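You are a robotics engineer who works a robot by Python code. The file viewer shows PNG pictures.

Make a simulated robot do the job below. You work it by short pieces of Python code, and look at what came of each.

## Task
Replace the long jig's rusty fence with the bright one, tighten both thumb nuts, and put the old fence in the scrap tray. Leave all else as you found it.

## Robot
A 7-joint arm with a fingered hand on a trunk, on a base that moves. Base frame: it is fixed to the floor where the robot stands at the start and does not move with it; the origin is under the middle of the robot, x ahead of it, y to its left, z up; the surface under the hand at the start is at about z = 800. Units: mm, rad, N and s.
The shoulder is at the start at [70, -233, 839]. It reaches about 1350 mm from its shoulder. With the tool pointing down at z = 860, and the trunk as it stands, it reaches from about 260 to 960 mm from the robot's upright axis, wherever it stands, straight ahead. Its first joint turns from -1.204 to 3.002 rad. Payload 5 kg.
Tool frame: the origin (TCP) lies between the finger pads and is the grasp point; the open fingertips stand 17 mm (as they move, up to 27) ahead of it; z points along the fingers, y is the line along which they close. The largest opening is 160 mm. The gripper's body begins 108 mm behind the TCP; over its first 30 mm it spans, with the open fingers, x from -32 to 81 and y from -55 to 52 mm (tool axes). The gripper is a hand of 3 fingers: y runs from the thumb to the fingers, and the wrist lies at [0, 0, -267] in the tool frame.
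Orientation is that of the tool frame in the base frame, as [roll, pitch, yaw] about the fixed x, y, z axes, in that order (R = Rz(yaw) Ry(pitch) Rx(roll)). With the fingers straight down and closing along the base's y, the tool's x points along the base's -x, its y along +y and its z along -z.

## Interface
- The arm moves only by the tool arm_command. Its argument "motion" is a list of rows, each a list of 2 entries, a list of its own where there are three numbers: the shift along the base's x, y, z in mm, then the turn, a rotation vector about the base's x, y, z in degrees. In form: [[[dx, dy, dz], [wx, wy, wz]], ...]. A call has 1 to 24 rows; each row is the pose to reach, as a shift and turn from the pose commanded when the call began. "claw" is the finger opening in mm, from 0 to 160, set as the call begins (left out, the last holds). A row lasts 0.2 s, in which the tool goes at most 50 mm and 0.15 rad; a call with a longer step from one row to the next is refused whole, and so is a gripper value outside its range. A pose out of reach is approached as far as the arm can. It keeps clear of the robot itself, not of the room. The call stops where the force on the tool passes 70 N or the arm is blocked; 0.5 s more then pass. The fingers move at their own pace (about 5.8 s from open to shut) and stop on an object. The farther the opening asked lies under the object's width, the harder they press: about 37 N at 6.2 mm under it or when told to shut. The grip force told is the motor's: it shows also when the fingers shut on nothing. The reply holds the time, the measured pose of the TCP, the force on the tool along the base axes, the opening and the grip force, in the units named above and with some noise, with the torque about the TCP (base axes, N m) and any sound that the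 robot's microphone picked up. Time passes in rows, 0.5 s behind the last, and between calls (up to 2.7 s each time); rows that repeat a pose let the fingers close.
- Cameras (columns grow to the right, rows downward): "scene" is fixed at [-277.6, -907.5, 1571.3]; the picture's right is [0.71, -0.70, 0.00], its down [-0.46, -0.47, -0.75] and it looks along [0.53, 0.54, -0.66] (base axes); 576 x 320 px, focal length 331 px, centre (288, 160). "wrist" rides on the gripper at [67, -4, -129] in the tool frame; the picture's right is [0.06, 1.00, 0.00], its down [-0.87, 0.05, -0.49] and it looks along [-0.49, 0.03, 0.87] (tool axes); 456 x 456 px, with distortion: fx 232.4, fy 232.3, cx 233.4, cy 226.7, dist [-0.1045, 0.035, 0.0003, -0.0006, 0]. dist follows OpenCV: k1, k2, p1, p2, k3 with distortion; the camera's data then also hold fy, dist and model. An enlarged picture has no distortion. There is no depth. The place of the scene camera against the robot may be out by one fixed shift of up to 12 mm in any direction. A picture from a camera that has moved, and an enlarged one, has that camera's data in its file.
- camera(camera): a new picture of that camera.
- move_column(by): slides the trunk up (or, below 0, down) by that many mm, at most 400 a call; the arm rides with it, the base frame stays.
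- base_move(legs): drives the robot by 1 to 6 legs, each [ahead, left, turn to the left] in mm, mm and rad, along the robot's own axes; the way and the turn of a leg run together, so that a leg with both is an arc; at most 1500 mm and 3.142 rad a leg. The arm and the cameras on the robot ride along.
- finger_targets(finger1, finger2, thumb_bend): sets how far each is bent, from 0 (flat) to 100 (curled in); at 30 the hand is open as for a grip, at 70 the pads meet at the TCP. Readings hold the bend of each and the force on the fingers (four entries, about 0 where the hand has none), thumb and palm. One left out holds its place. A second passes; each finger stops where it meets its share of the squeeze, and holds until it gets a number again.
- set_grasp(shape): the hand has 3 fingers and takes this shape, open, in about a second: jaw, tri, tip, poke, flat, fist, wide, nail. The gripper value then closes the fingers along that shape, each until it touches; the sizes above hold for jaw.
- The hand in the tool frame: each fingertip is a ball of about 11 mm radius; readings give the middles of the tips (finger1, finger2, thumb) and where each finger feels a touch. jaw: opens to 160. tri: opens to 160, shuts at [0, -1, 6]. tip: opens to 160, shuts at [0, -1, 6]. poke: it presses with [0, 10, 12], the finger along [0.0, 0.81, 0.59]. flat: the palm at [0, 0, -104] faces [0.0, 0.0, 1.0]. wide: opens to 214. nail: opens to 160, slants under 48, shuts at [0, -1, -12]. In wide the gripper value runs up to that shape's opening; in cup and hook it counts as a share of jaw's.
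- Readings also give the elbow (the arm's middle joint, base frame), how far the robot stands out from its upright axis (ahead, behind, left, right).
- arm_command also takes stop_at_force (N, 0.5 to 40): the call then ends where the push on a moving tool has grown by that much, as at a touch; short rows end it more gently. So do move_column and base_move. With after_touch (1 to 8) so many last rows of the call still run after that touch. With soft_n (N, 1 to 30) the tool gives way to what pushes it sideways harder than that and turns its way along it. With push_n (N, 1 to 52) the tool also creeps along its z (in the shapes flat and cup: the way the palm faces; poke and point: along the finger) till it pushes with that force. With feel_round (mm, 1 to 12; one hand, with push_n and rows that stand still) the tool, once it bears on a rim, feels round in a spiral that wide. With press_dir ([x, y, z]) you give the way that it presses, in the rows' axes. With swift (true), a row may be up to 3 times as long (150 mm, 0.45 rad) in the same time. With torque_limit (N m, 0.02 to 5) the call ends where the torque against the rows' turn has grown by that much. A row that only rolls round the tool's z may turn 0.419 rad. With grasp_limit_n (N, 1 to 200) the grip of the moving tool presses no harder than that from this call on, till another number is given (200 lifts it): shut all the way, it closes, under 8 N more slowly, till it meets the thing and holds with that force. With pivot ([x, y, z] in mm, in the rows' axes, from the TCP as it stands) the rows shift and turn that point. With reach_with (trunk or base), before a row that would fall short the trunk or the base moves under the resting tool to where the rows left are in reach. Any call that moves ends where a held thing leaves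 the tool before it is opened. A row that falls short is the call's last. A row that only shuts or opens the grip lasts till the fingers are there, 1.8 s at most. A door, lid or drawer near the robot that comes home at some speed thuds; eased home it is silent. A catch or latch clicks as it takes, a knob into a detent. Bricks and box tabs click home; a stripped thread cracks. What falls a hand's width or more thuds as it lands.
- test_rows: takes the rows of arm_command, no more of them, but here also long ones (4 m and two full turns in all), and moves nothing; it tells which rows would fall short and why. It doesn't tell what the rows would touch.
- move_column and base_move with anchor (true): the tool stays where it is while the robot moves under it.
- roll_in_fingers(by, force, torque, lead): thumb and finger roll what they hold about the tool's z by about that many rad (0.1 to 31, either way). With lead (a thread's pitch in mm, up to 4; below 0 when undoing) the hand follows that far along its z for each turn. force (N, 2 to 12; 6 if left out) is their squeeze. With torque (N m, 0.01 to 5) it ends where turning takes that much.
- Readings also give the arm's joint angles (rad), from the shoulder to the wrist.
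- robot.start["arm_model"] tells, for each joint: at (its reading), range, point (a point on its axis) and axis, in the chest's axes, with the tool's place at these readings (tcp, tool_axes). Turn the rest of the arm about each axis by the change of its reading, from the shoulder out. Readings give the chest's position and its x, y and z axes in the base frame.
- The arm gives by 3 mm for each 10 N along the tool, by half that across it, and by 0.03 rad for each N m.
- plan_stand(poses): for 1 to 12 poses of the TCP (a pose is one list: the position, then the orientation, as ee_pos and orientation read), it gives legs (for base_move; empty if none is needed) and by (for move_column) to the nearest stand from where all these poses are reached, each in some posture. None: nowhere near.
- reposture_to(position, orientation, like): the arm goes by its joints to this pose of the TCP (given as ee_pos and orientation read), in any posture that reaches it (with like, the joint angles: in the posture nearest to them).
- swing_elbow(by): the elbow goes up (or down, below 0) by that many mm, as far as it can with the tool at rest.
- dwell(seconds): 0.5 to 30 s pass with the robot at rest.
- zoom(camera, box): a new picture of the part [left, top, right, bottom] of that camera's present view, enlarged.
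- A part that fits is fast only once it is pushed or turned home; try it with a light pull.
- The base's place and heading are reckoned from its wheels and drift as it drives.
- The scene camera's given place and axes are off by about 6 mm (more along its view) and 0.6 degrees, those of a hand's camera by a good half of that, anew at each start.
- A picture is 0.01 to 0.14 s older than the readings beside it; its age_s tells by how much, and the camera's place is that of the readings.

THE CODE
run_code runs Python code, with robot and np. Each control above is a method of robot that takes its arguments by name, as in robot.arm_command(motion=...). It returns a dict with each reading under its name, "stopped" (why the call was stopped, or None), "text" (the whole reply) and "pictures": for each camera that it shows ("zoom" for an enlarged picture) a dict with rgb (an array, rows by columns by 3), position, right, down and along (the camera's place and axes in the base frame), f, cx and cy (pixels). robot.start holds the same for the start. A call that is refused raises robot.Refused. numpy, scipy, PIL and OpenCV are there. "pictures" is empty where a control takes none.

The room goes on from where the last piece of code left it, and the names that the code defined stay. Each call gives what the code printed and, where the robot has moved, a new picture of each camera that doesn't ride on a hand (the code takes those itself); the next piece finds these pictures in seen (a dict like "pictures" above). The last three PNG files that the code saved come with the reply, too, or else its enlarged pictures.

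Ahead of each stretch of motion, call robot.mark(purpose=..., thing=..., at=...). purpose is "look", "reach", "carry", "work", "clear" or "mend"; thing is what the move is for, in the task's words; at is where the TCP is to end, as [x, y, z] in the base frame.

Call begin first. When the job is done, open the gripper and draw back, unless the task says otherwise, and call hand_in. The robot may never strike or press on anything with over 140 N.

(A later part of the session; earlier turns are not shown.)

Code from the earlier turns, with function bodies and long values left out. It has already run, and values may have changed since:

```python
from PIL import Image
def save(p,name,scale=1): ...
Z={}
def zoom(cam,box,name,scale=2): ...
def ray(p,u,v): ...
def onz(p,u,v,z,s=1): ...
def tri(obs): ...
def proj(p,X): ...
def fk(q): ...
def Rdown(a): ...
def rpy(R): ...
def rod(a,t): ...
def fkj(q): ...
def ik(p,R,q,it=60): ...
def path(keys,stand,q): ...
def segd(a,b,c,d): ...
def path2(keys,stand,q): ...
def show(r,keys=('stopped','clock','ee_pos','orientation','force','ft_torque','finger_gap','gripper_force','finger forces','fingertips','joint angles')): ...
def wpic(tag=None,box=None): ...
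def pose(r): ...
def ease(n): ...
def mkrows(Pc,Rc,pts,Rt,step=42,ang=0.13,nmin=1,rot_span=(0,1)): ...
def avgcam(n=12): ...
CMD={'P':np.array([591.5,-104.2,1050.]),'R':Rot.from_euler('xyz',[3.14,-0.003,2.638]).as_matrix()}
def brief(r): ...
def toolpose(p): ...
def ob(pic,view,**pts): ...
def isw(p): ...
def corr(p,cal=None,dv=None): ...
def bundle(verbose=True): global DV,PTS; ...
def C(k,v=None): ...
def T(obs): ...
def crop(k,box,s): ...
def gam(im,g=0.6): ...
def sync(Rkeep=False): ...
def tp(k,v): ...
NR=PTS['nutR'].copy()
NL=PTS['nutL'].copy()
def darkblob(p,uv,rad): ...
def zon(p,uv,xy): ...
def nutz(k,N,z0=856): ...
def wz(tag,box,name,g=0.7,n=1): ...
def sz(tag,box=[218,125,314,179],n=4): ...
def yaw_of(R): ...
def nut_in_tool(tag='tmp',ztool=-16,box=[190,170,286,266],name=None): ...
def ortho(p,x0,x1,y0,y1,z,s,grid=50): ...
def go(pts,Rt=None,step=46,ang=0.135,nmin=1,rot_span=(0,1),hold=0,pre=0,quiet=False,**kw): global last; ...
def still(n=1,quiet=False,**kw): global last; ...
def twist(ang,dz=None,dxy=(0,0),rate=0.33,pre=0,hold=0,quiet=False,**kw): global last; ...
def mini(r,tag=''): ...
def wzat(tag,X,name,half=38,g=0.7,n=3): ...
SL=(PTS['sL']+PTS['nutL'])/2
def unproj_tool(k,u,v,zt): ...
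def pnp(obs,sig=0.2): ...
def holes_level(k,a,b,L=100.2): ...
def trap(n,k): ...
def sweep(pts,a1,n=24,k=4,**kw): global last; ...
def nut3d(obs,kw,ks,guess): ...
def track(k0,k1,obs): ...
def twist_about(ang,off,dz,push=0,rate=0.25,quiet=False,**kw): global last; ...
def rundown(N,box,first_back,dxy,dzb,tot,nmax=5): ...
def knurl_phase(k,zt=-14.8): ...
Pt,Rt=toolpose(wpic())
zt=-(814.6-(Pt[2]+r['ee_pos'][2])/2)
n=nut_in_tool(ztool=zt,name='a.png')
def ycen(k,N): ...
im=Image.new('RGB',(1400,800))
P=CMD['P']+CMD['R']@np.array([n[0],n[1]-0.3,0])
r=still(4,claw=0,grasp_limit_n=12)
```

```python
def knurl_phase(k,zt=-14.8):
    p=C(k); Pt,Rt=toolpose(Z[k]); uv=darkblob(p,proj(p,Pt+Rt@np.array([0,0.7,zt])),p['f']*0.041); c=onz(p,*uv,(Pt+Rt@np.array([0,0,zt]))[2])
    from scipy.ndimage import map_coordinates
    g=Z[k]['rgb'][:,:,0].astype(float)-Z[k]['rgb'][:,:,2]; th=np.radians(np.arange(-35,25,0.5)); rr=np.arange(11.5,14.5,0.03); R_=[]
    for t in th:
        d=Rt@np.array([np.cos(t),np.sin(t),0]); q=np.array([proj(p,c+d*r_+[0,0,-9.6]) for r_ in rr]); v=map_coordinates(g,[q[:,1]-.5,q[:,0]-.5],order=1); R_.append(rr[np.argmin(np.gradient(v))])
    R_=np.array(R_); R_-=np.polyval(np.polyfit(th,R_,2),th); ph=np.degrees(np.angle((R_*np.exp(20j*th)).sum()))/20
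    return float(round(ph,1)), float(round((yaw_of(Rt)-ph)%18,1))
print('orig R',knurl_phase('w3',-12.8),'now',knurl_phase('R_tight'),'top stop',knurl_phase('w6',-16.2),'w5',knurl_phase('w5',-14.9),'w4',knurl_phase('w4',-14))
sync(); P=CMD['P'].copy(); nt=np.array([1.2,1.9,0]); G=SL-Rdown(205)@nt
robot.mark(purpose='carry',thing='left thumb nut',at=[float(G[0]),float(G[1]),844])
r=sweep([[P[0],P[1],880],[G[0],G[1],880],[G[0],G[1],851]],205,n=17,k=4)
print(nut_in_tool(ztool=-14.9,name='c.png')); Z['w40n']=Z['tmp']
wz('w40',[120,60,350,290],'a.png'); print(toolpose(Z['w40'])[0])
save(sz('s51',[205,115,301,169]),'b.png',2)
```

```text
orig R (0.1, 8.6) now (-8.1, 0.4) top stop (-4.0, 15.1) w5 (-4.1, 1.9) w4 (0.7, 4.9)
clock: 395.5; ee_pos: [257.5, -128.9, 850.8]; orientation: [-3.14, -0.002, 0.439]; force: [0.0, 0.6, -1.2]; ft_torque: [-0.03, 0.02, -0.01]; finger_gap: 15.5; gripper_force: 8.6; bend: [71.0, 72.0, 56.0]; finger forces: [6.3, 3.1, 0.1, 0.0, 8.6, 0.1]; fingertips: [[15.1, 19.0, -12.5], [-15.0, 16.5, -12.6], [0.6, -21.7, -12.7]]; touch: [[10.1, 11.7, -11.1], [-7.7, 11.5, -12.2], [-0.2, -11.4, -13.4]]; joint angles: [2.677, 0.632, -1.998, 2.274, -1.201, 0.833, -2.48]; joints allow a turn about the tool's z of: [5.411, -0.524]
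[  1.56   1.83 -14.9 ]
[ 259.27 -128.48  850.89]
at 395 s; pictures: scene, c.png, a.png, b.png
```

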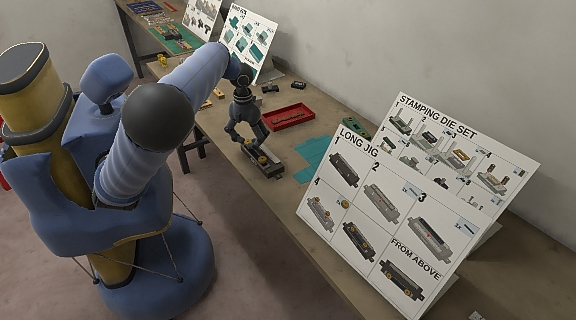

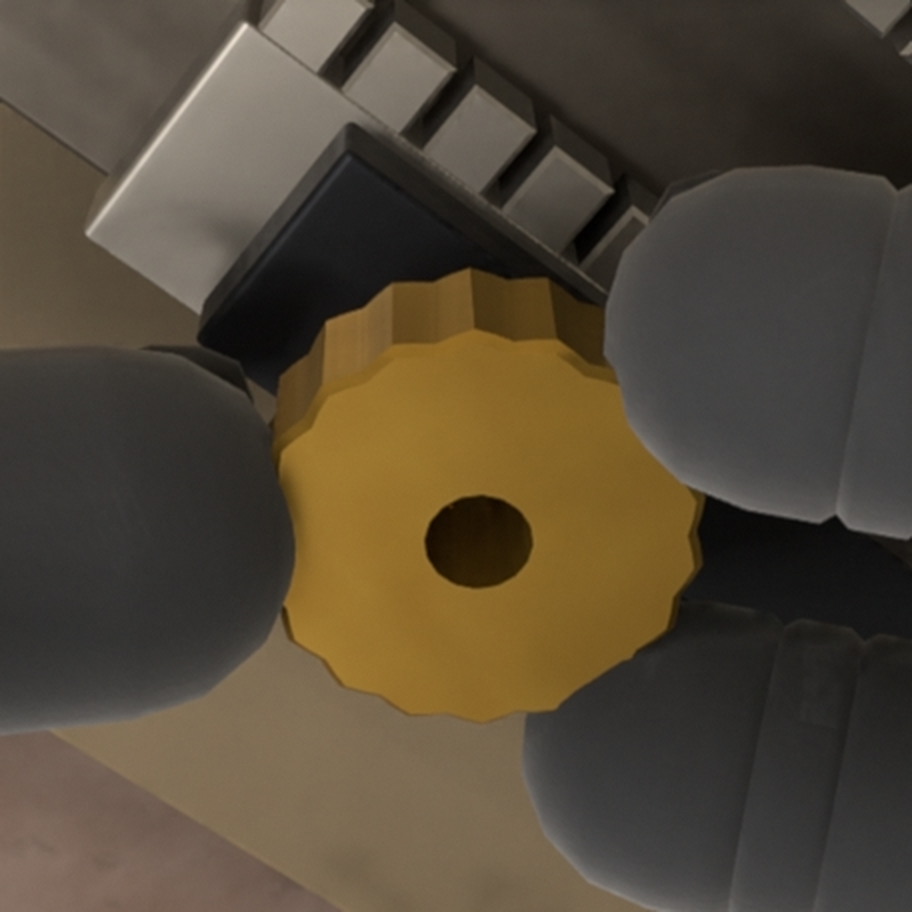

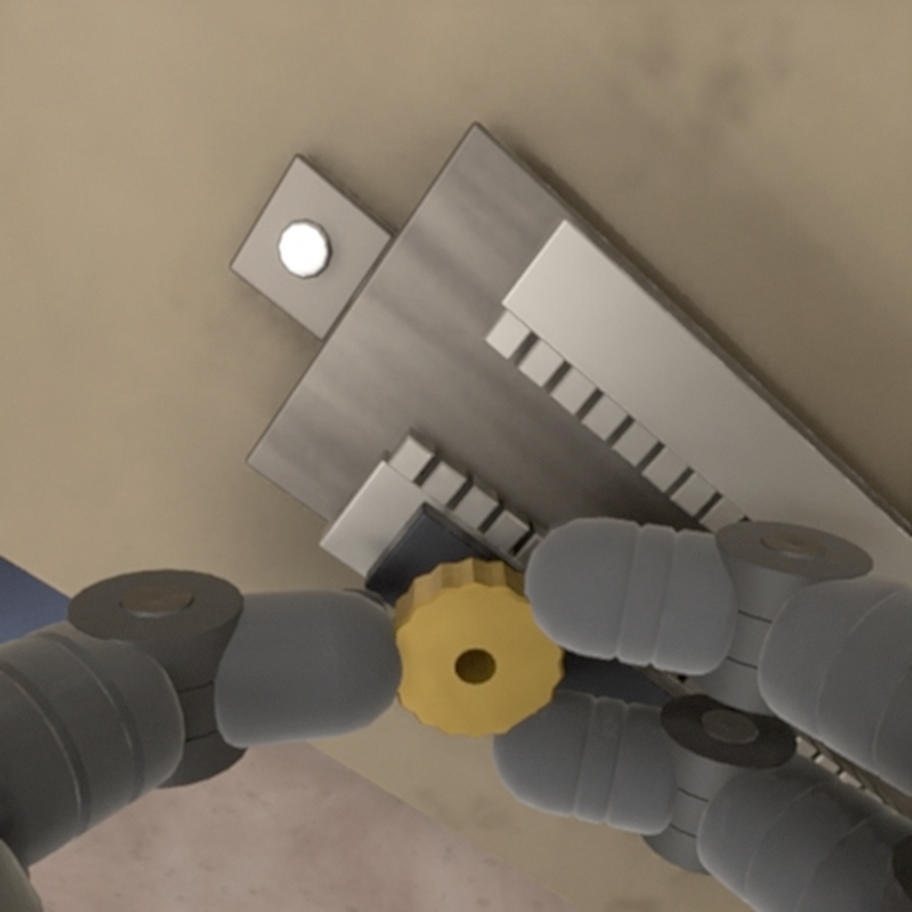

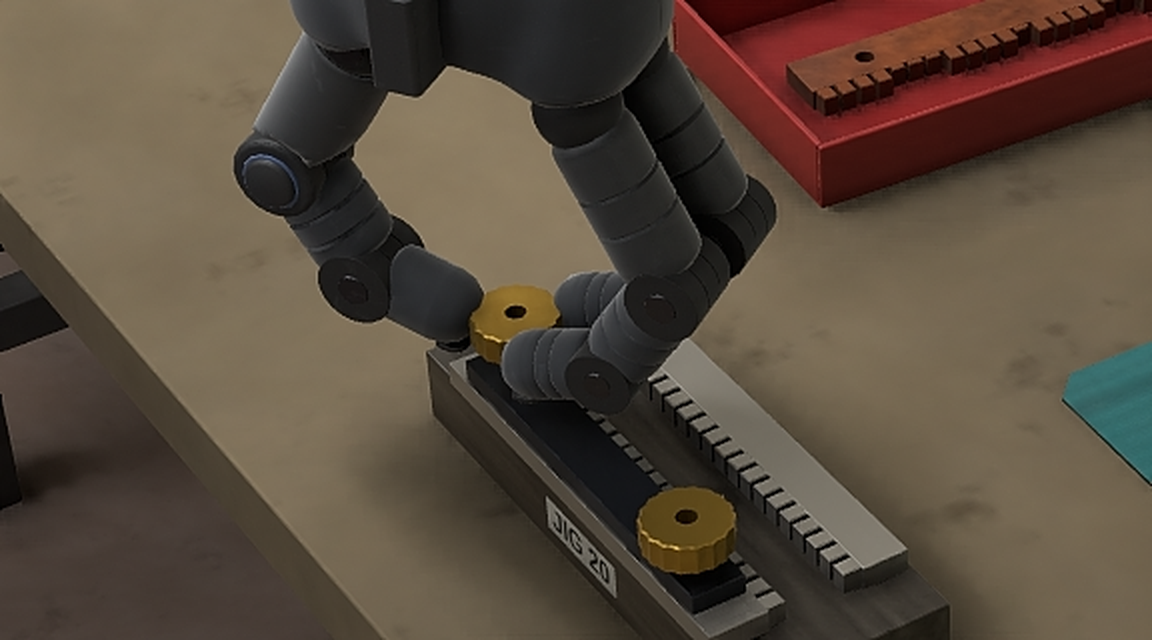

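```python
o40=[('w40',PTS['cLb'],567,221),('w40',PTS['cLf'],503,303),('w40',PTS['jLb'],476,122),('w40',PTS['jLf'],246,462)]
X,Pt,Rt=nut3d(o40,'w40n','s51',(515,312))
d=np.r_[NL[:2]-X[:2],861.3-X[2]]; print(d)
CMD['P']=Pt.copy(); CMD['R']=Rdown(205)
r=go(Pt+d*[0.9,0.9,1],step=2.5,quiet=True); mini(r)
print(nut_in_tool(ztool=-14.9)); Z['w41n']=Z['tmp']
wz('w41',[120,60,350,290],'a.png'); save(sz('s52',[205,115,301,169]),'b.png',2)
o41=track('w40','w41',o40)
X,Pt,Rt=nut3d(o41,'w41n','s52',(511,322))
```

```text
pnp [ 259.34 -127.91  850.61] [  0.07  -0.36 124.67] dv [ 0.07  0.56 -0.28 -0.36  1.06  4.58] res 3.0
nut [ 261.   -129.16  864.63] [0.12 0.12] tool [  1.01   1.79 -14.02] [478.77 541.81] [515.43 312.2 ]
[-1.59  0.93 -3.33]
 396.2 [257.0, -126.5, 847.9] [-3.139, -0.002, 0.439] F [-0.4, -0.6, 0.9] T [0.01, -0.02, -0.03] gap 15.5 g 8.7 j -1.197 -2.471 None []
[  1.56   1.83 -14.9 ]
pnp [ 257.85 -129.26  864.26] [  0.51  -0.3  127.49] dv [-0.4  -1.82 17.26  1.32  6.36 55.58] res 29.0
nut [ 254.9  -134.27  867.3 ] [0.3 0.3] tool [-4.98  2.98 -3.06] [478.76 541.83] [510.9  321.44]
at 396 s; pictures: scene, a.png, b.png
```

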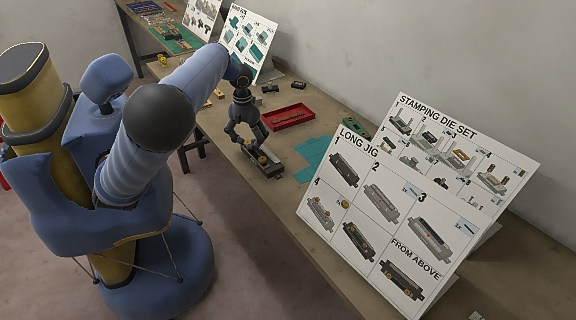

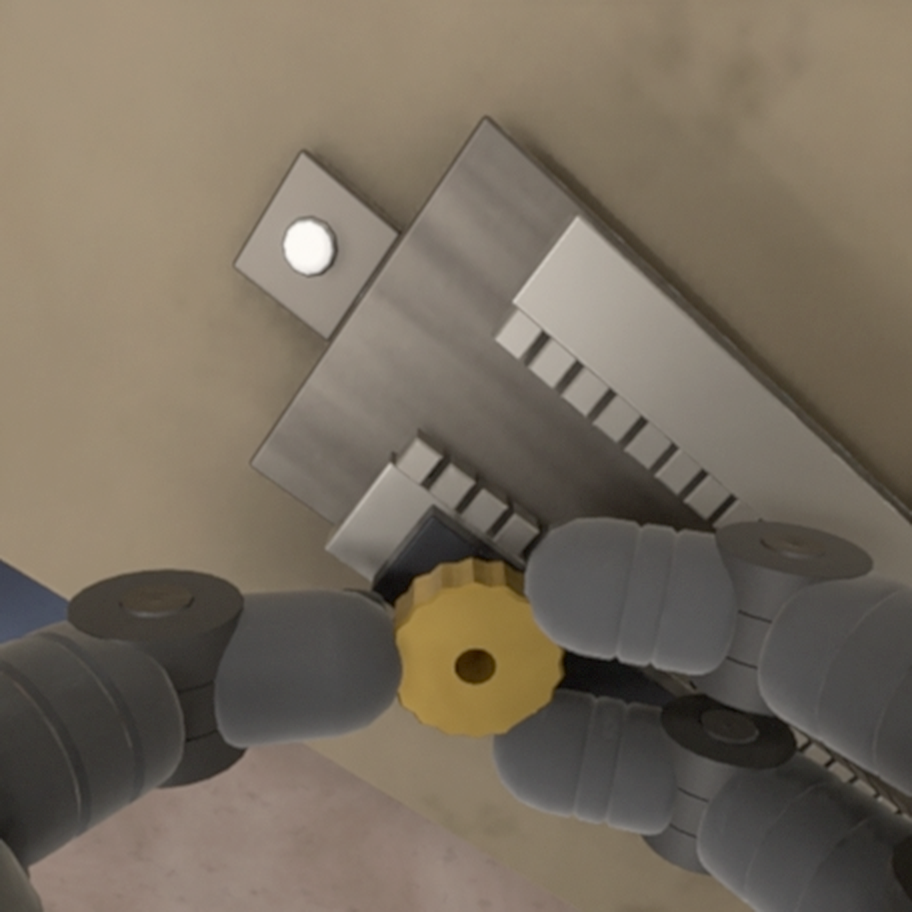

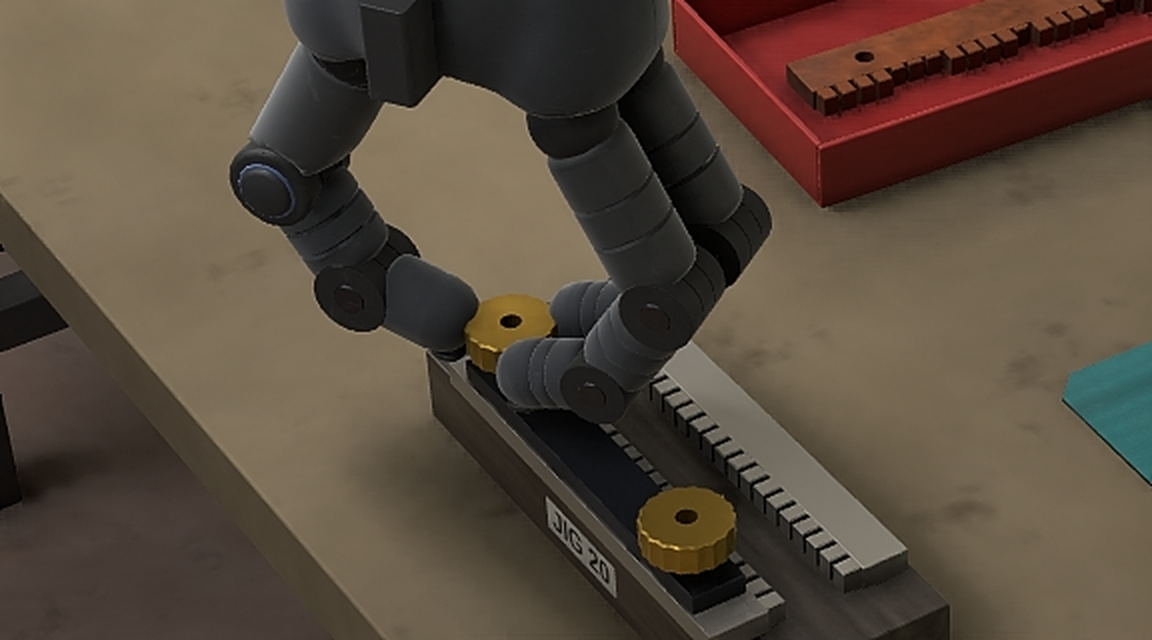

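```python
o41=[('w41',PTS['cLb'],579,216),('w41',PTS['cLf'],513,301),('w41',PTS['jLb'],486,116),('w41',PTS['jLf'],250,464)]
X,Pt,Rt=nut3d(o41,'w41n','s52',(511,322)); d=(NL-X)[:2]; print(d)
if np.linalg.norm(d)<1.2:
    dx,dy=(0.6*d).tolist(); dz=float(859.2-X[2]-1.2)
    r=robot.arm_command(motion=[[[dx,dy,-0.5],[0,0,0]],[[dx,dy,dz/2],[0,0,0]],[[dx,dy,dz],[0,0,0]],[[dx,dy,dz],[0,0,0]]]); last=r; brief(r)
print(nut_in_tool(ztool=-14.9,name='c.png')); Z['w42n']=Z['tmp']
wz('w42',[120,60,350,290],'a.png'); save(sz('s53',[205,115,301,169]),'b.png',2); print(nutz('s53',NL,859.3))
```

```text
pnp [ 258.04 -126.94  847.26] [  0.1   -0.38 124.56] dv [-0.21  0.5   0.26 -0.22  0.95  4.34] res 2.4
nut [ 259.72 -128.19  861.3 ] [0.11 0.11] tool [  1.03   1.79 -14.04] [478.76 541.83] [510.9  321.44]
[-0.31 -0.04]
clock: 397.2; ee_pos: [257.5, -129.0, 844.9]; orientation: [-3.139, -0.002, 0.439]; force: [-2.5, -1.8, 0.8]; ft_torque: [0.02, -0.02, -0.01]; finger_gap: 15.5; gripper_force: 12.0; bend: [71.0, 72.0, 57.0]; finger forces: [6.3, 4.3, 0.1, 0.0, 9.3, 0.0]; fingertips: [[15.1, 19.0, -12.5], [-14.7, 16.0, -11.9], [0.6, -21.7, -12.7]]; touch: [[10.9, 10.8, -11.2], [-7.9, 11.9, -12.5], [0.0, -12.5, -13.3]]; joint angles: [2.67, 0.634, -1.995, 2.285, -1.196, 0.824, -2.468]; joints allow a turn about the tool's z of: [5.411, -0.524]
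[  1.32   1.75 -14.9 ]
[859.22   0.11]
at 397 s; pictures: scene, c.png, a.png, b.png
```

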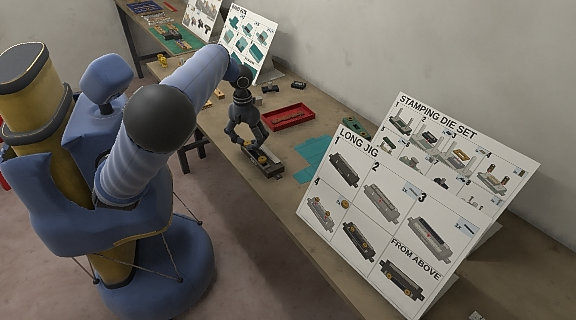

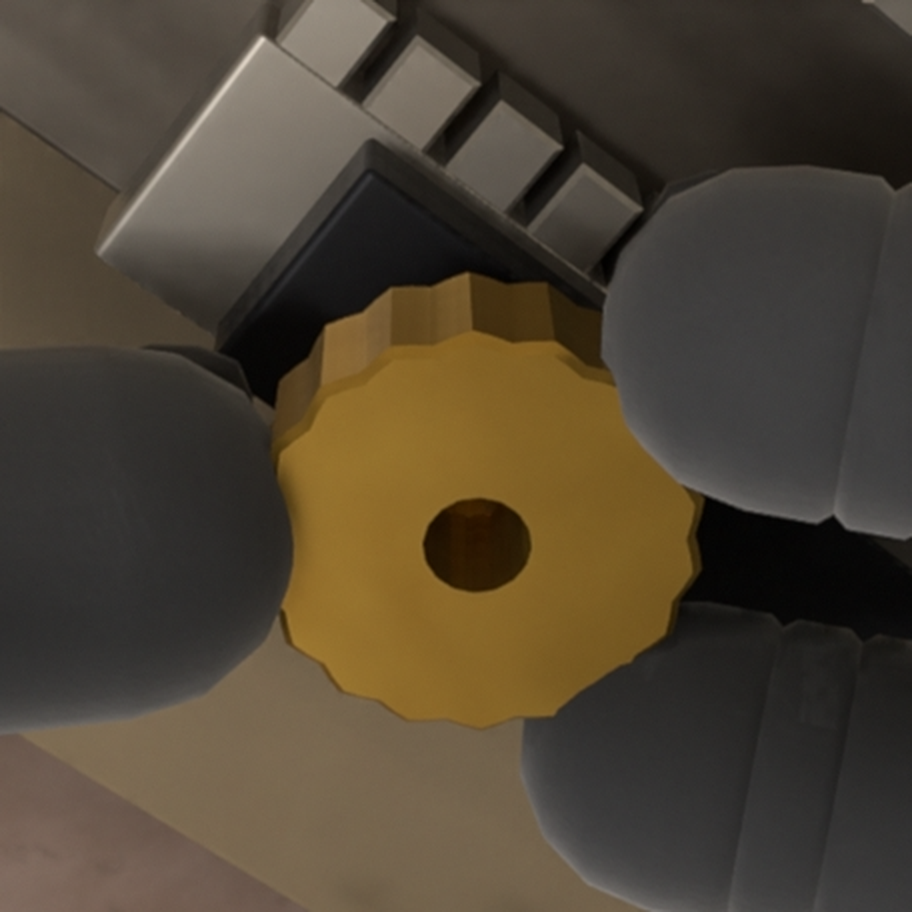

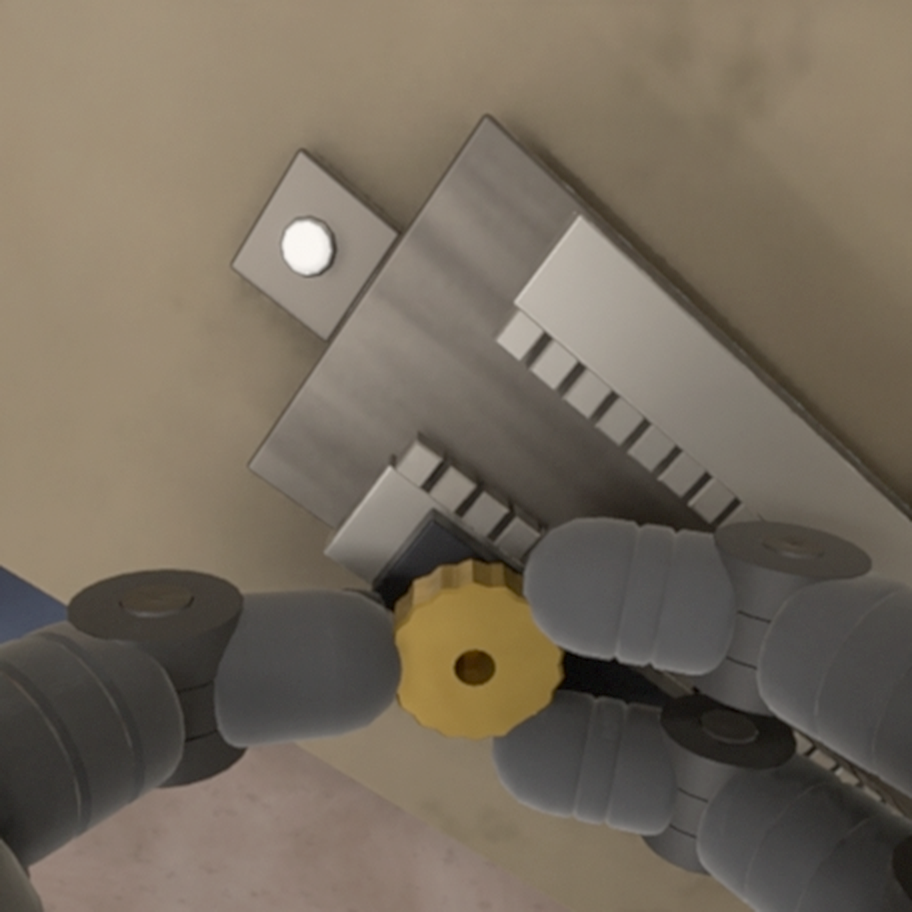

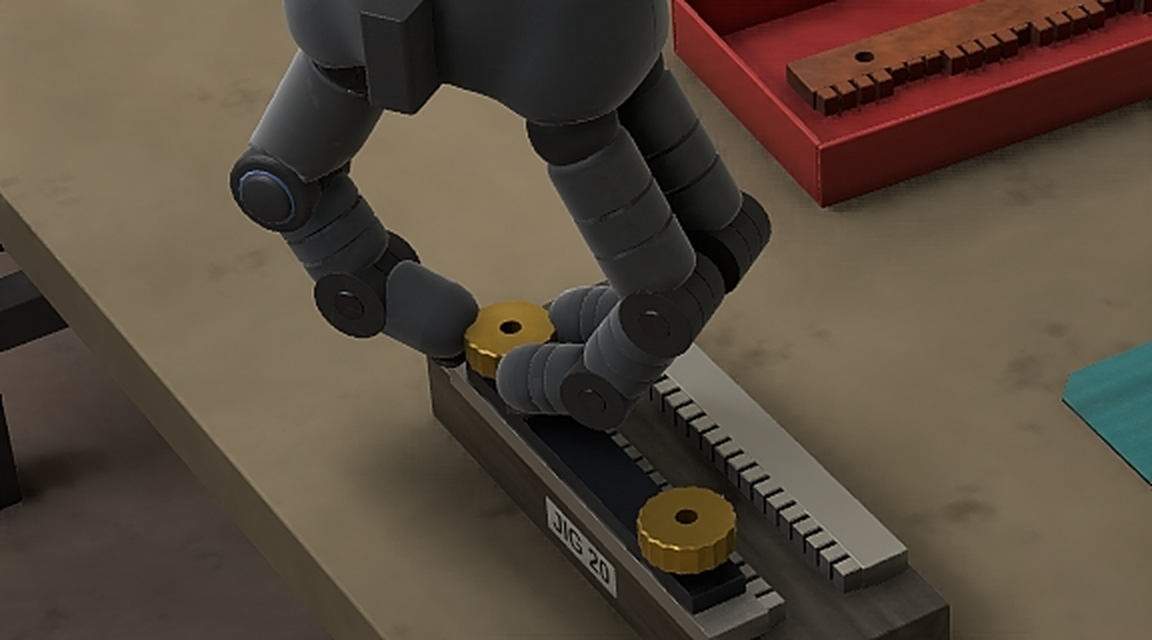

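```python
robot.mark(purpose='work',thing='left thumb nut',at=[259.4,-128.2,840.5])
CMD['P']=CMD['P']+[dx,dy,dz]
r=twist_about(-3.45,(1.1,1.7),-0.55,push=0.8,torque_limit=0.2,quiet=True); mini(r)
n=nut_in_tool(ztool=-14.6,name='a.png'); BL=[205,115,301,169]; sz('s54',BL); z=nutz('s54',NL,858.8); print(n,z)
if not r['stopped'] and z[0]<858.95:
    dxy=(CMD['R']@(n*[0.9,0.9,0]))[:2]+np.clip(np.array(r['force'][:2])*0.07,-0.5,0.5)
    tot,st=rundown(NL,BL,3.45,dxy,0.7,3.45); print(tot,st)
save(sz('s55',BL),'b.png',2)
```

```text
401.2 [260.0, -130.7, 842.6] [3.139, -0.002, -3.017] F [3.4, -0.6, 3.9] T [-0.01, 0.09, 0.03] gap 15.9 g 11.7 j -1.253 0.972 None []
[  0.6    1.81 -14.6 ] [858.7    0.09]
back 405.7 [259.6, -129.2, 842.4] [-3.134, -0.001, 0.44] F [0.0, -0.4, -0.4] T [0.01, -0.01, 0.01] gap 25.7 g 0.0 j -1.192 -2.47 None []
[ -2.03   0.31 -14.5 ] [858.68   0.09] expect 858.79
grip 407.2 [259.4, -128.9, 842.3] [-3.135, 0.001, 0.436] F [-0.4, 1.7, -1.0] T [-0.02, 0.03, -0.02] gap 14.7 g 18.5 j -1.194 -2.464 None []
turn 411.1 [256.6, -128.4, 843.3] [-3.14, -0.005, 2.523] F [1.7, 2.2, 0.9] T [-0.02, 0.01, 0.01] gap 14.0 g 15.7 j -1.272 1.721 None []
7.635000000000001 [ -2.34   1.26 -14.5 ]
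back 415.5 [257.8, -129.1, 842.9] [-3.14, -0.005, 0.443] F [0.3, 0.8, 0.8] T [-0.02, 0.01, 0.01] gap 29.0 g 0.0 j -1.18 -2.47 None []
[ -0.4    0.07 -14.5 ] [858.02   0.16] expect 858.12
grip 416.9 [259.2, -130.5, 842.6] [-3.138, -0.005, 0.443] F [-0.3, 0.1, 0.6] T [-0.02, -0.04, -0.02] gap 14.8 g 12.4 j -1.18 -2.47 None []
turn 420.7 [259.2, -129.0, 843.0] [-3.141, -0.005, 2.52] F [-0.1, -0.5, 0.3] T [0.02, -0.02, 0.03] gap 12.7 g 18.2 j -1.262 1.726 None []
11.831 [ -0.83  -0.17 -14.5 ]
back 425.0 [259.4, -129.2, 843.0] [-3.138, -0.006, 0.446] F [0.2, 0.6, -0.1] T [0.03, 0.02, 0.01] gap 28.7 g 0.1 j -1.175 -2.471 None []
[ -1.04  -0.02 -14.5 ] [857.42   0.18] expect 857.44
grip 426.5 [259.3, -128.8, 842.7] [-3.139, -0.004, 0.443] F [1.9, 2.6, -0.3] T [-0.06, 0.02, -0.06] gap 14.3 g 18.2 j -1.175 -2.468 None []
turn 430.3 [257.4, -128.0, 842.1] [-3.141, -0.006, 2.519] F [0.7, 3.1, 0.7] T [0.01, -0.01, 0.01] gap 12.9 g 18.1 j -1.26 1.726 None []
16.025 [ -1.31   1.02 -14.5 ]
back 434.6 [258.7, -129.1, 841.5] [-3.135, -0.002, 0.444] F [0.0, -0.2, -0.6] T [-0.01, 0.0, -0.02] gap 28.8 g 0.1 j -1.157 -2.471 None []
[ -1.09  -0.02 -14.5 ] [856.74   0.18] expect 856.77
grip 436.1 [259.6, -129.7, 839.2] [-3.136, -0.005, 0.441] F [-0.6, 1.8, 0.2] T [-0.05, 0.02, -0.01] gap 13.9 g 18.5 j -1.157 -2.464 None []
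turn 439.8 [257.1, -128.5, 840.2] [-3.138, -0.004, 2.519] F [2.1, 3.4, 1.2] T [-0.01, -0.02, 0.02] gap 12.5 g 18.0 j -1.246 1.728 None []
20.217 [ -1.27   0.62 -14.5 ]
back 444.1 [257.2, -128.5, 840.0] [-3.139, -0.006, 0.442] F [0.0, -0.8, 0.3] T [0.0, -0.01, 0.01] gap 29.0 g 0.0 j -1.154 -2.464 None []
[ -0.61   0.23 -14.5 ] [856.06   0.15] expect 856.09
grip 445.6 [257.2, -128.0, 840.2] [-3.14, -0.005, 0.44] F [0.5, 0.9, 0.3] T [-0.05, 0.02, 0.0] gap 14.5 g 18.1 j -1.154 -2.459 None []
turn 449.4 [258.2, -129.7, 838.8] [-3.139, -0.008, 2.52] F [1.2, 2.1, 0.0] T [-0.02, -0.02, -0.01] gap 14.4 g 18.6 j -1.244 1.728 None []
24.404 [ -1.01   1.38 -14.5 ]
24.404 [1.14 0.75]
at 449 s; pictures: scene, a.png, b.png
```

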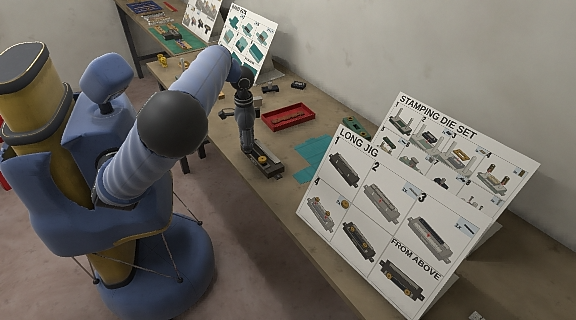

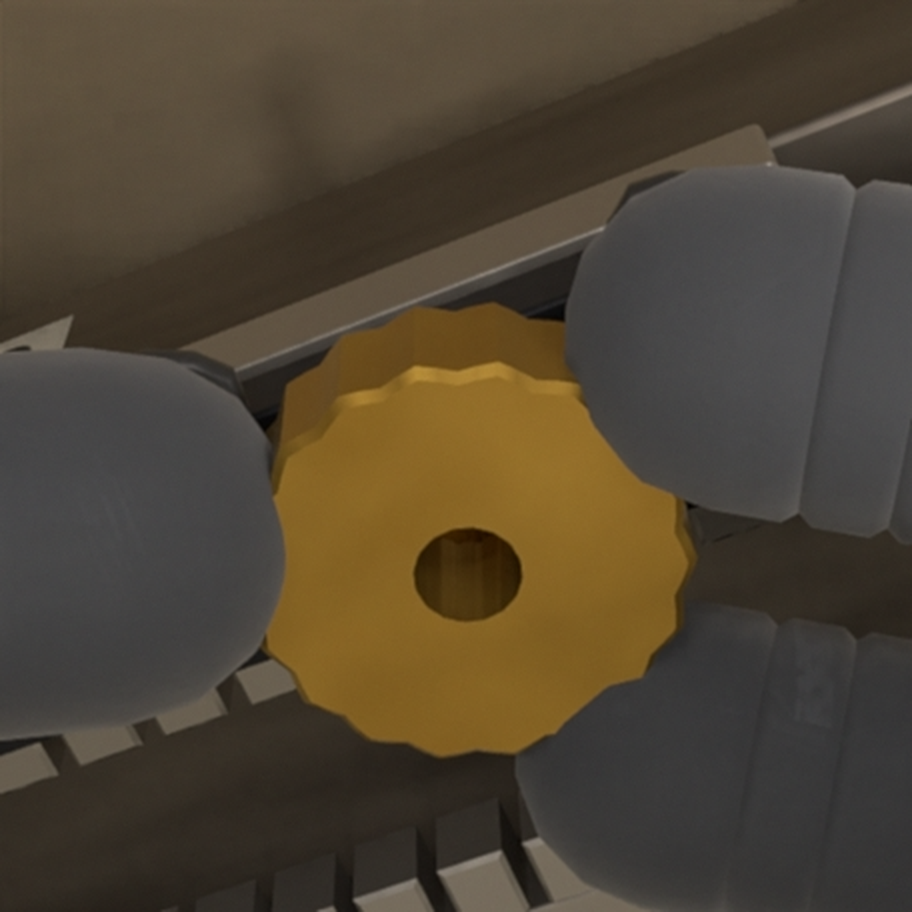

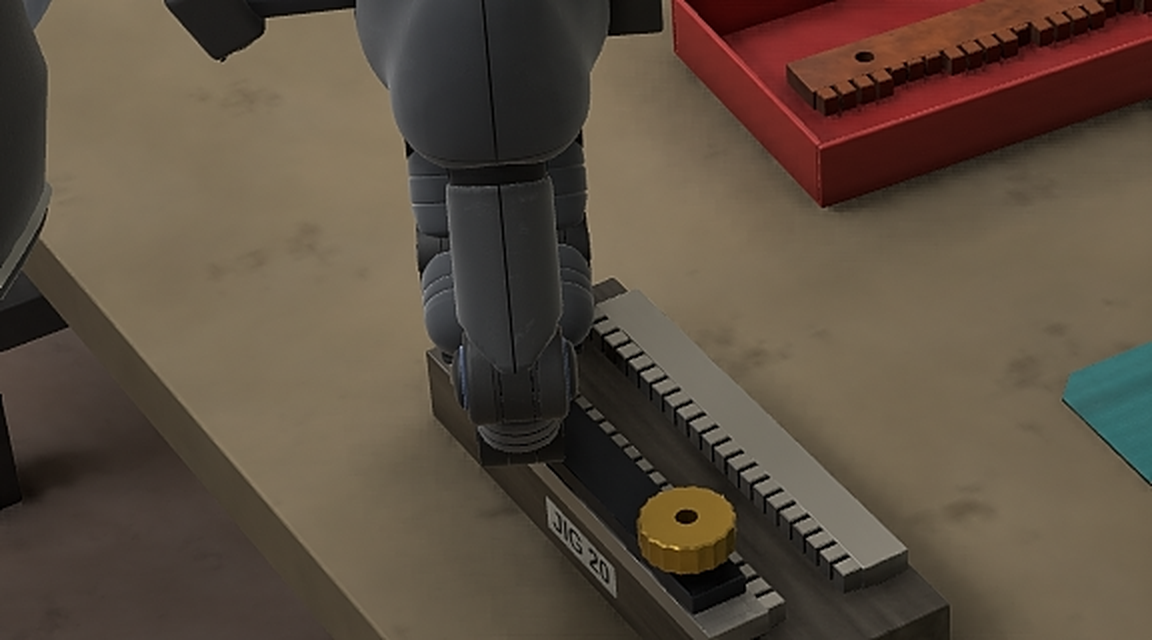

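```python
r=twist(4.2,dz=0.5,dxy=(0.9,0.5),rate=0.41,pre=1,claw=28,quiet=True); mini(r,'back')
sz('sx',BL); print(nut_in_tool(ztool=-14.8),nutz('sx',NL,855.4))
r=still(2,claw=0,grasp_limit_n=32,quiet=True); mini(r,'grip'); j0=r['joint angles'][6]
n=nut_in_tool(ztool=-14.8); print(n,knurl_phase('tmp')); wz('L0',[190,170,286,266],'c.png',1,6)
r=twist_about(-2.4,n*[0.5,0.9,0],-0.38,rate=0.19,torque_limit=0.3,quiet=True); mini(r); print(r['joint angles'][6]-j0)
print(nut_in_tool(ztool=-14.8),knurl_phase('tmp')); wz('L1',[190,170,286,266],'a.png',1,6); save(sz('s56',BL),'b.png',2); print(nutz('s56',NL,855.2))
```

```text
back 453.8 [258.7, -129.6, 840.5] [-3.135, -0.004, 0.44] F [-0.6, 0.5, 0.3] T [-0.02, 0.0, 0.02] gap 28.6 g 0.0 j -1.196 -2.468 None []
[  0.02  -0.12 -14.8 ] [855.33   0.2 ]
grip 455.3 [258.8, -129.2, 840.4] [-3.136, -0.002, 0.435] F [0.2, 0.9, 0.2] T [-0.04, 0.0, 0.0] gap 14.3 g 25.7 j -1.196 -2.463 None []
[ -0.43   0.37 -14.8 ] (2.1, 4.9)
 459.0 [259.1, -129.9, 840.1] [3.141, 0.0, -1.958] F [2.6, 4.2, -0.3] T [-0.04, 0.06, 0.07] gap 12.6 g 31.6 j -1.285 -0.079 None []
2.384
[ -0.94   0.41 -14.8 ] (-1.3, 15.2)
[854.99   0.17]
at 459 s; pictures: scene, c.png, a.png, b.png
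```

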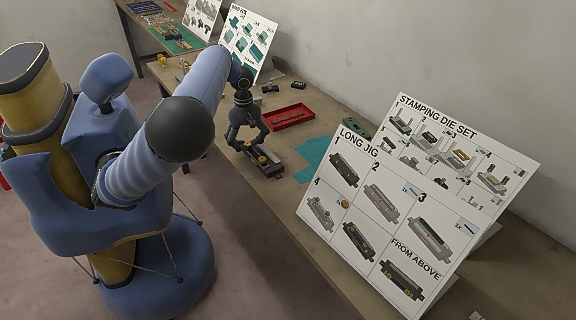

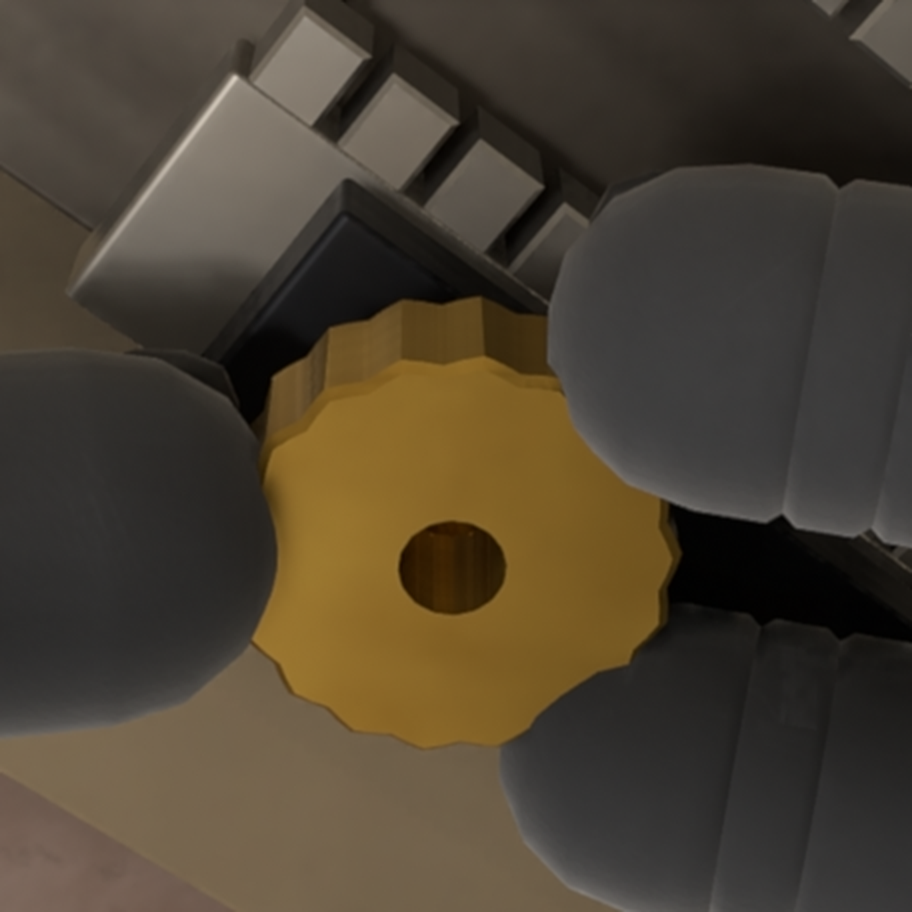

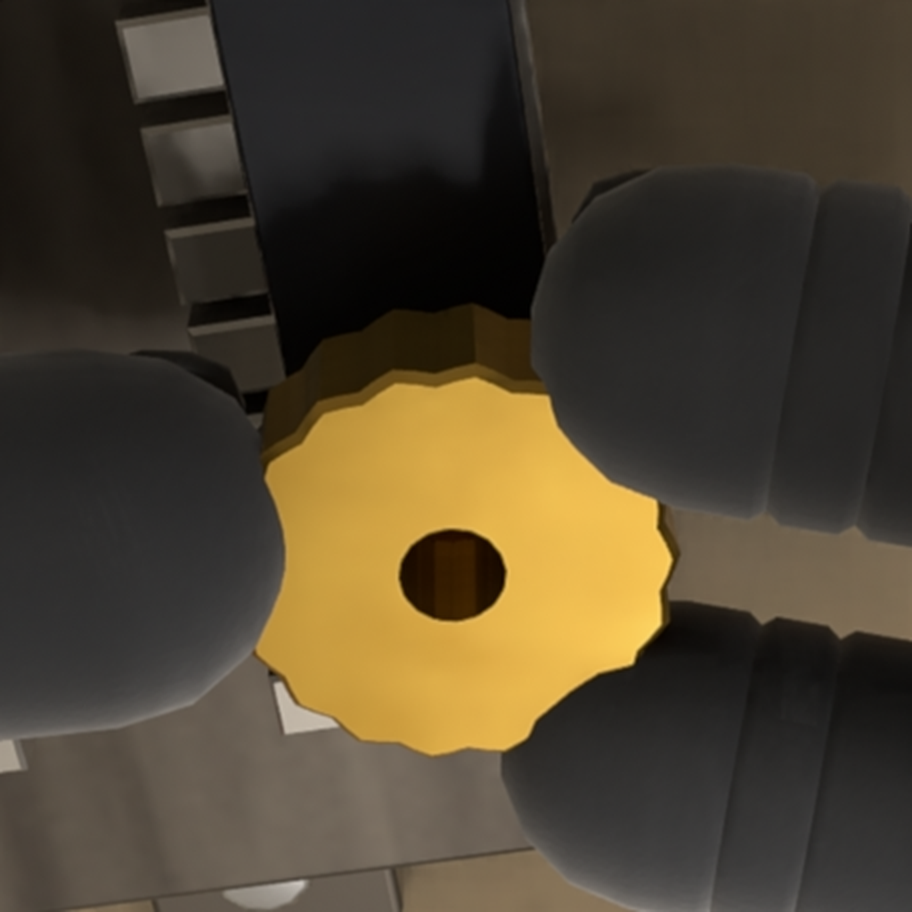

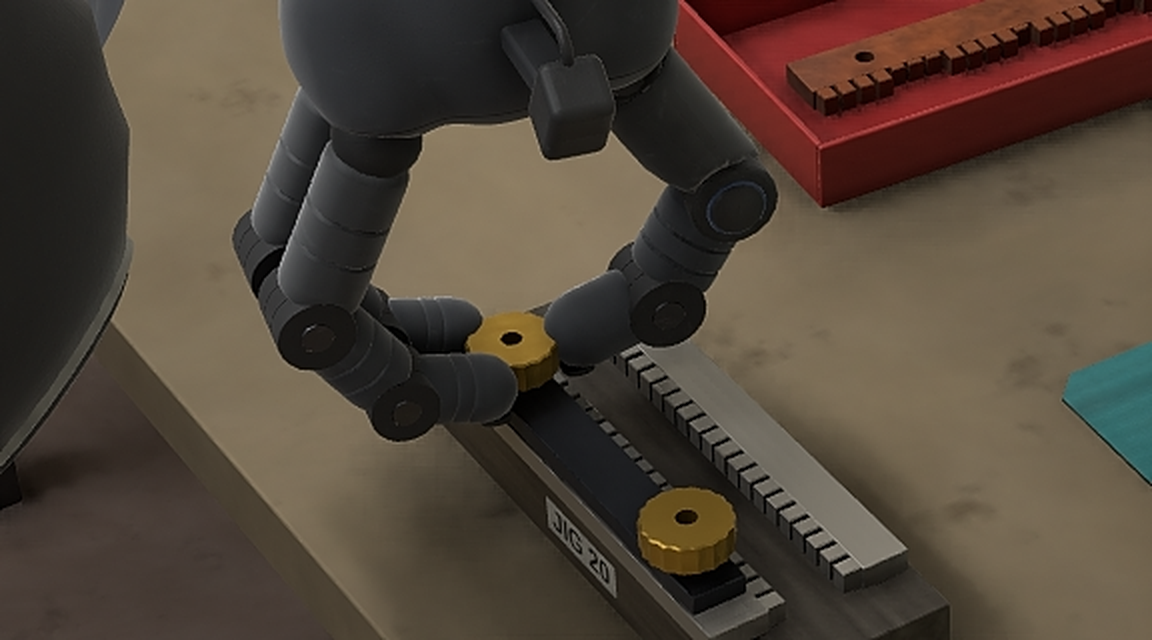

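```python
r=twist_about(-0.56,(0,0,0),-0.08,rate=0.09,torque_limit=0.3); print(r['joint angles'][6]-j0)
print(nut_in_tool(ztool=-14.8),knurl_phase('tmp')); wz('L2',[190,170,286,266],'a.png',1,6); save(sz('s57',BL),'b.png',2); print(nutz('s57',NL,855.0))
```

```text
clock: 461.1; ee_pos: [259.4, -130.0, 840.9]; orientation: [-3.137, -0.004, -2.515]; force: [2.7, 1.9, 0.0]; ft_torque: [0.05, 0.08, 0.28]; finger_gap: 12.5; gripper_force: 32.4; bend: [73.0, 72.0, 55.0]; finger forces: [18.2, 19.1, 0.1, 0.0, 28.5, 0.0]; fingertips: [[14.9, 14.5, -11.9], [-15.4, 15.1, -12.0], [-0.4, -21.9, -14.0]]; touch: [[8.8, 9.3, -11.5], [-10.9, 11.0, -12.3], [0.4, -13.3, -14.7]]; joint angles: [2.627, 0.642, -1.951, 2.286, -1.243, 0.805, 0.482]; joints allow a turn about the tool's z of: [2.443, -3.491]
2.9450000000000003
[ -1.39   0.35 -14.8 ] (-6.2, 6.1)
[854.9    0.17]
at 461 s; pictures: scene, a.png, b.png
```

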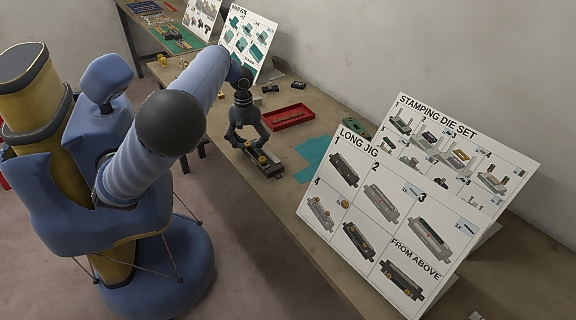

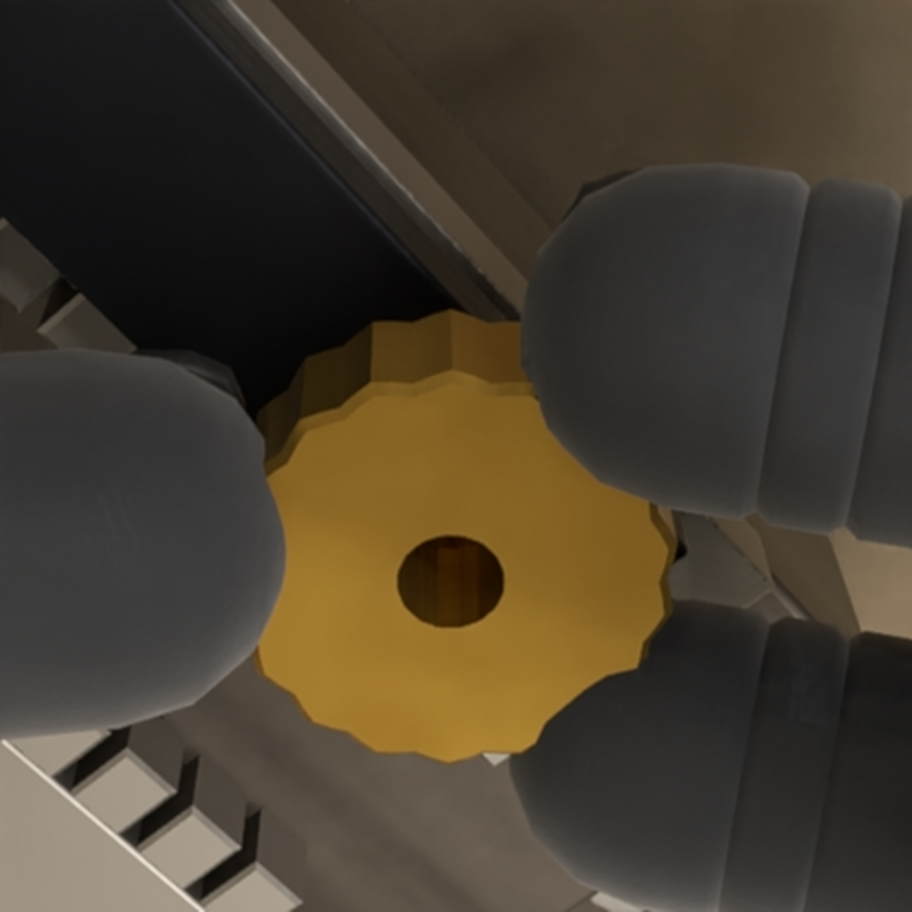

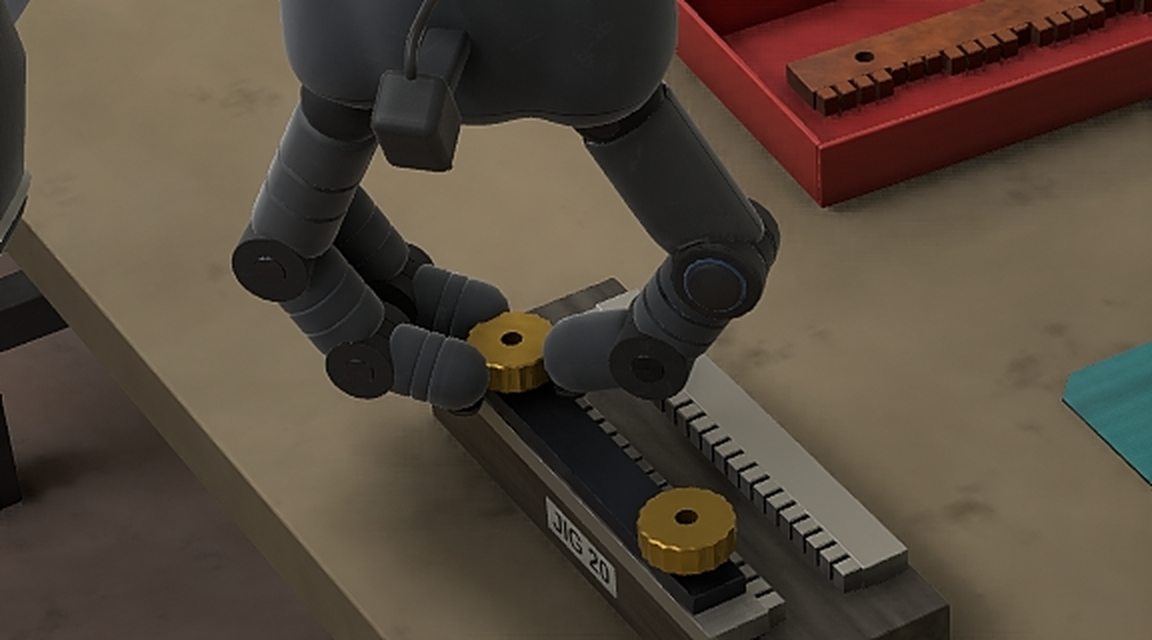

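```python
r=twist_about(-0.13,(0,0,0),0,rate=0.05,torque_limit=0.17,quiet=True); mini(r)
wz('L3',[190,170,286,266],'a.png',1,10); sz('s58',BL,6); print(knurl_phase('L3'),nutz('s58',NL,855.0),nutz('s58',NR,855.0))
robot.mark(purpose='clear',thing='left thumb nut',at=[300,-110,980])
r=still(1,claw=36,quiet=True); mini(r)
wz('L4',[190,170,286,266],'c.png',1,10); sz('s59',BL,6); print(knurl_phase('L4'),nutz('s59',NL,855.0),nutz('s59',NR,855.0))
from scipy.ndimage import gaussian_filter,map_coordinates
def polar(k,zt=-14.8):
    p=C(k); Pt,Rt=toolpose(Z[k]); uv=darkblob(p,proj(p,Pt+Rt@np.array([0,0.7,zt])),p['f']*0.041); c=onz(p,*uv,(Pt+Rt@np.array([0,0,zt]))[2])
    g=gaussian_filter(Z[k]['rgb'][:,:,:2].astype(float).sum(2),2); s=np.arange(-13,13,0.05); X,Y=np.meshgrid(s,s)
    D=np.stack([c[0]-Y,c[1]-X,np.full_like(X,c[2])],-1)-p['position']; w=D@p['along']
    im=map_coordinates(g,[p['cy']+p['f']*(D@p['down'])/w-.5,p['cx']+p['f']*(D@p['right'])/w-.5],order=1); m=(X**2+Y**2<10.5**2)&(X**2+Y**2>4**2)
    A=np.stack([np.ones_like(X),X,Y],-1); co=np.linalg.lstsq(A[m],im[m],rcond=None)[0]; d=(im-A@co)*m
    return np.clip(128+d/d[m].std()*45,0,255).astype(np.uint8)
Image.fromarray(np.hstack([polar('L3'),polar('L4')])).save('b.png')
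```

```text
462.1 [259.5, -129.9, 840.9] [-3.141, 0.0, -2.639] F [-3.3, 1.2, -0.2] T [0.04, -0.02, 0.36] gap 12.5 g 32.1 j -1.248 0.606 None []
(-6.4, 17.2) [854.9    0.16] [855.12   0.18]
 464.4 [259.8, -129.6, 840.7] [3.139, 0.002, -2.632] F [-0.6, 0.0, 0.6] T [0.02, 0.05, 0.04] gap 35.8 g 0.1 j -1.248 0.599 None []
(-5.3, 16.5) [855.21   0.18] [855.22   0.16]
at 464 s; pictures: scene, a.png, c.png, b.png
```

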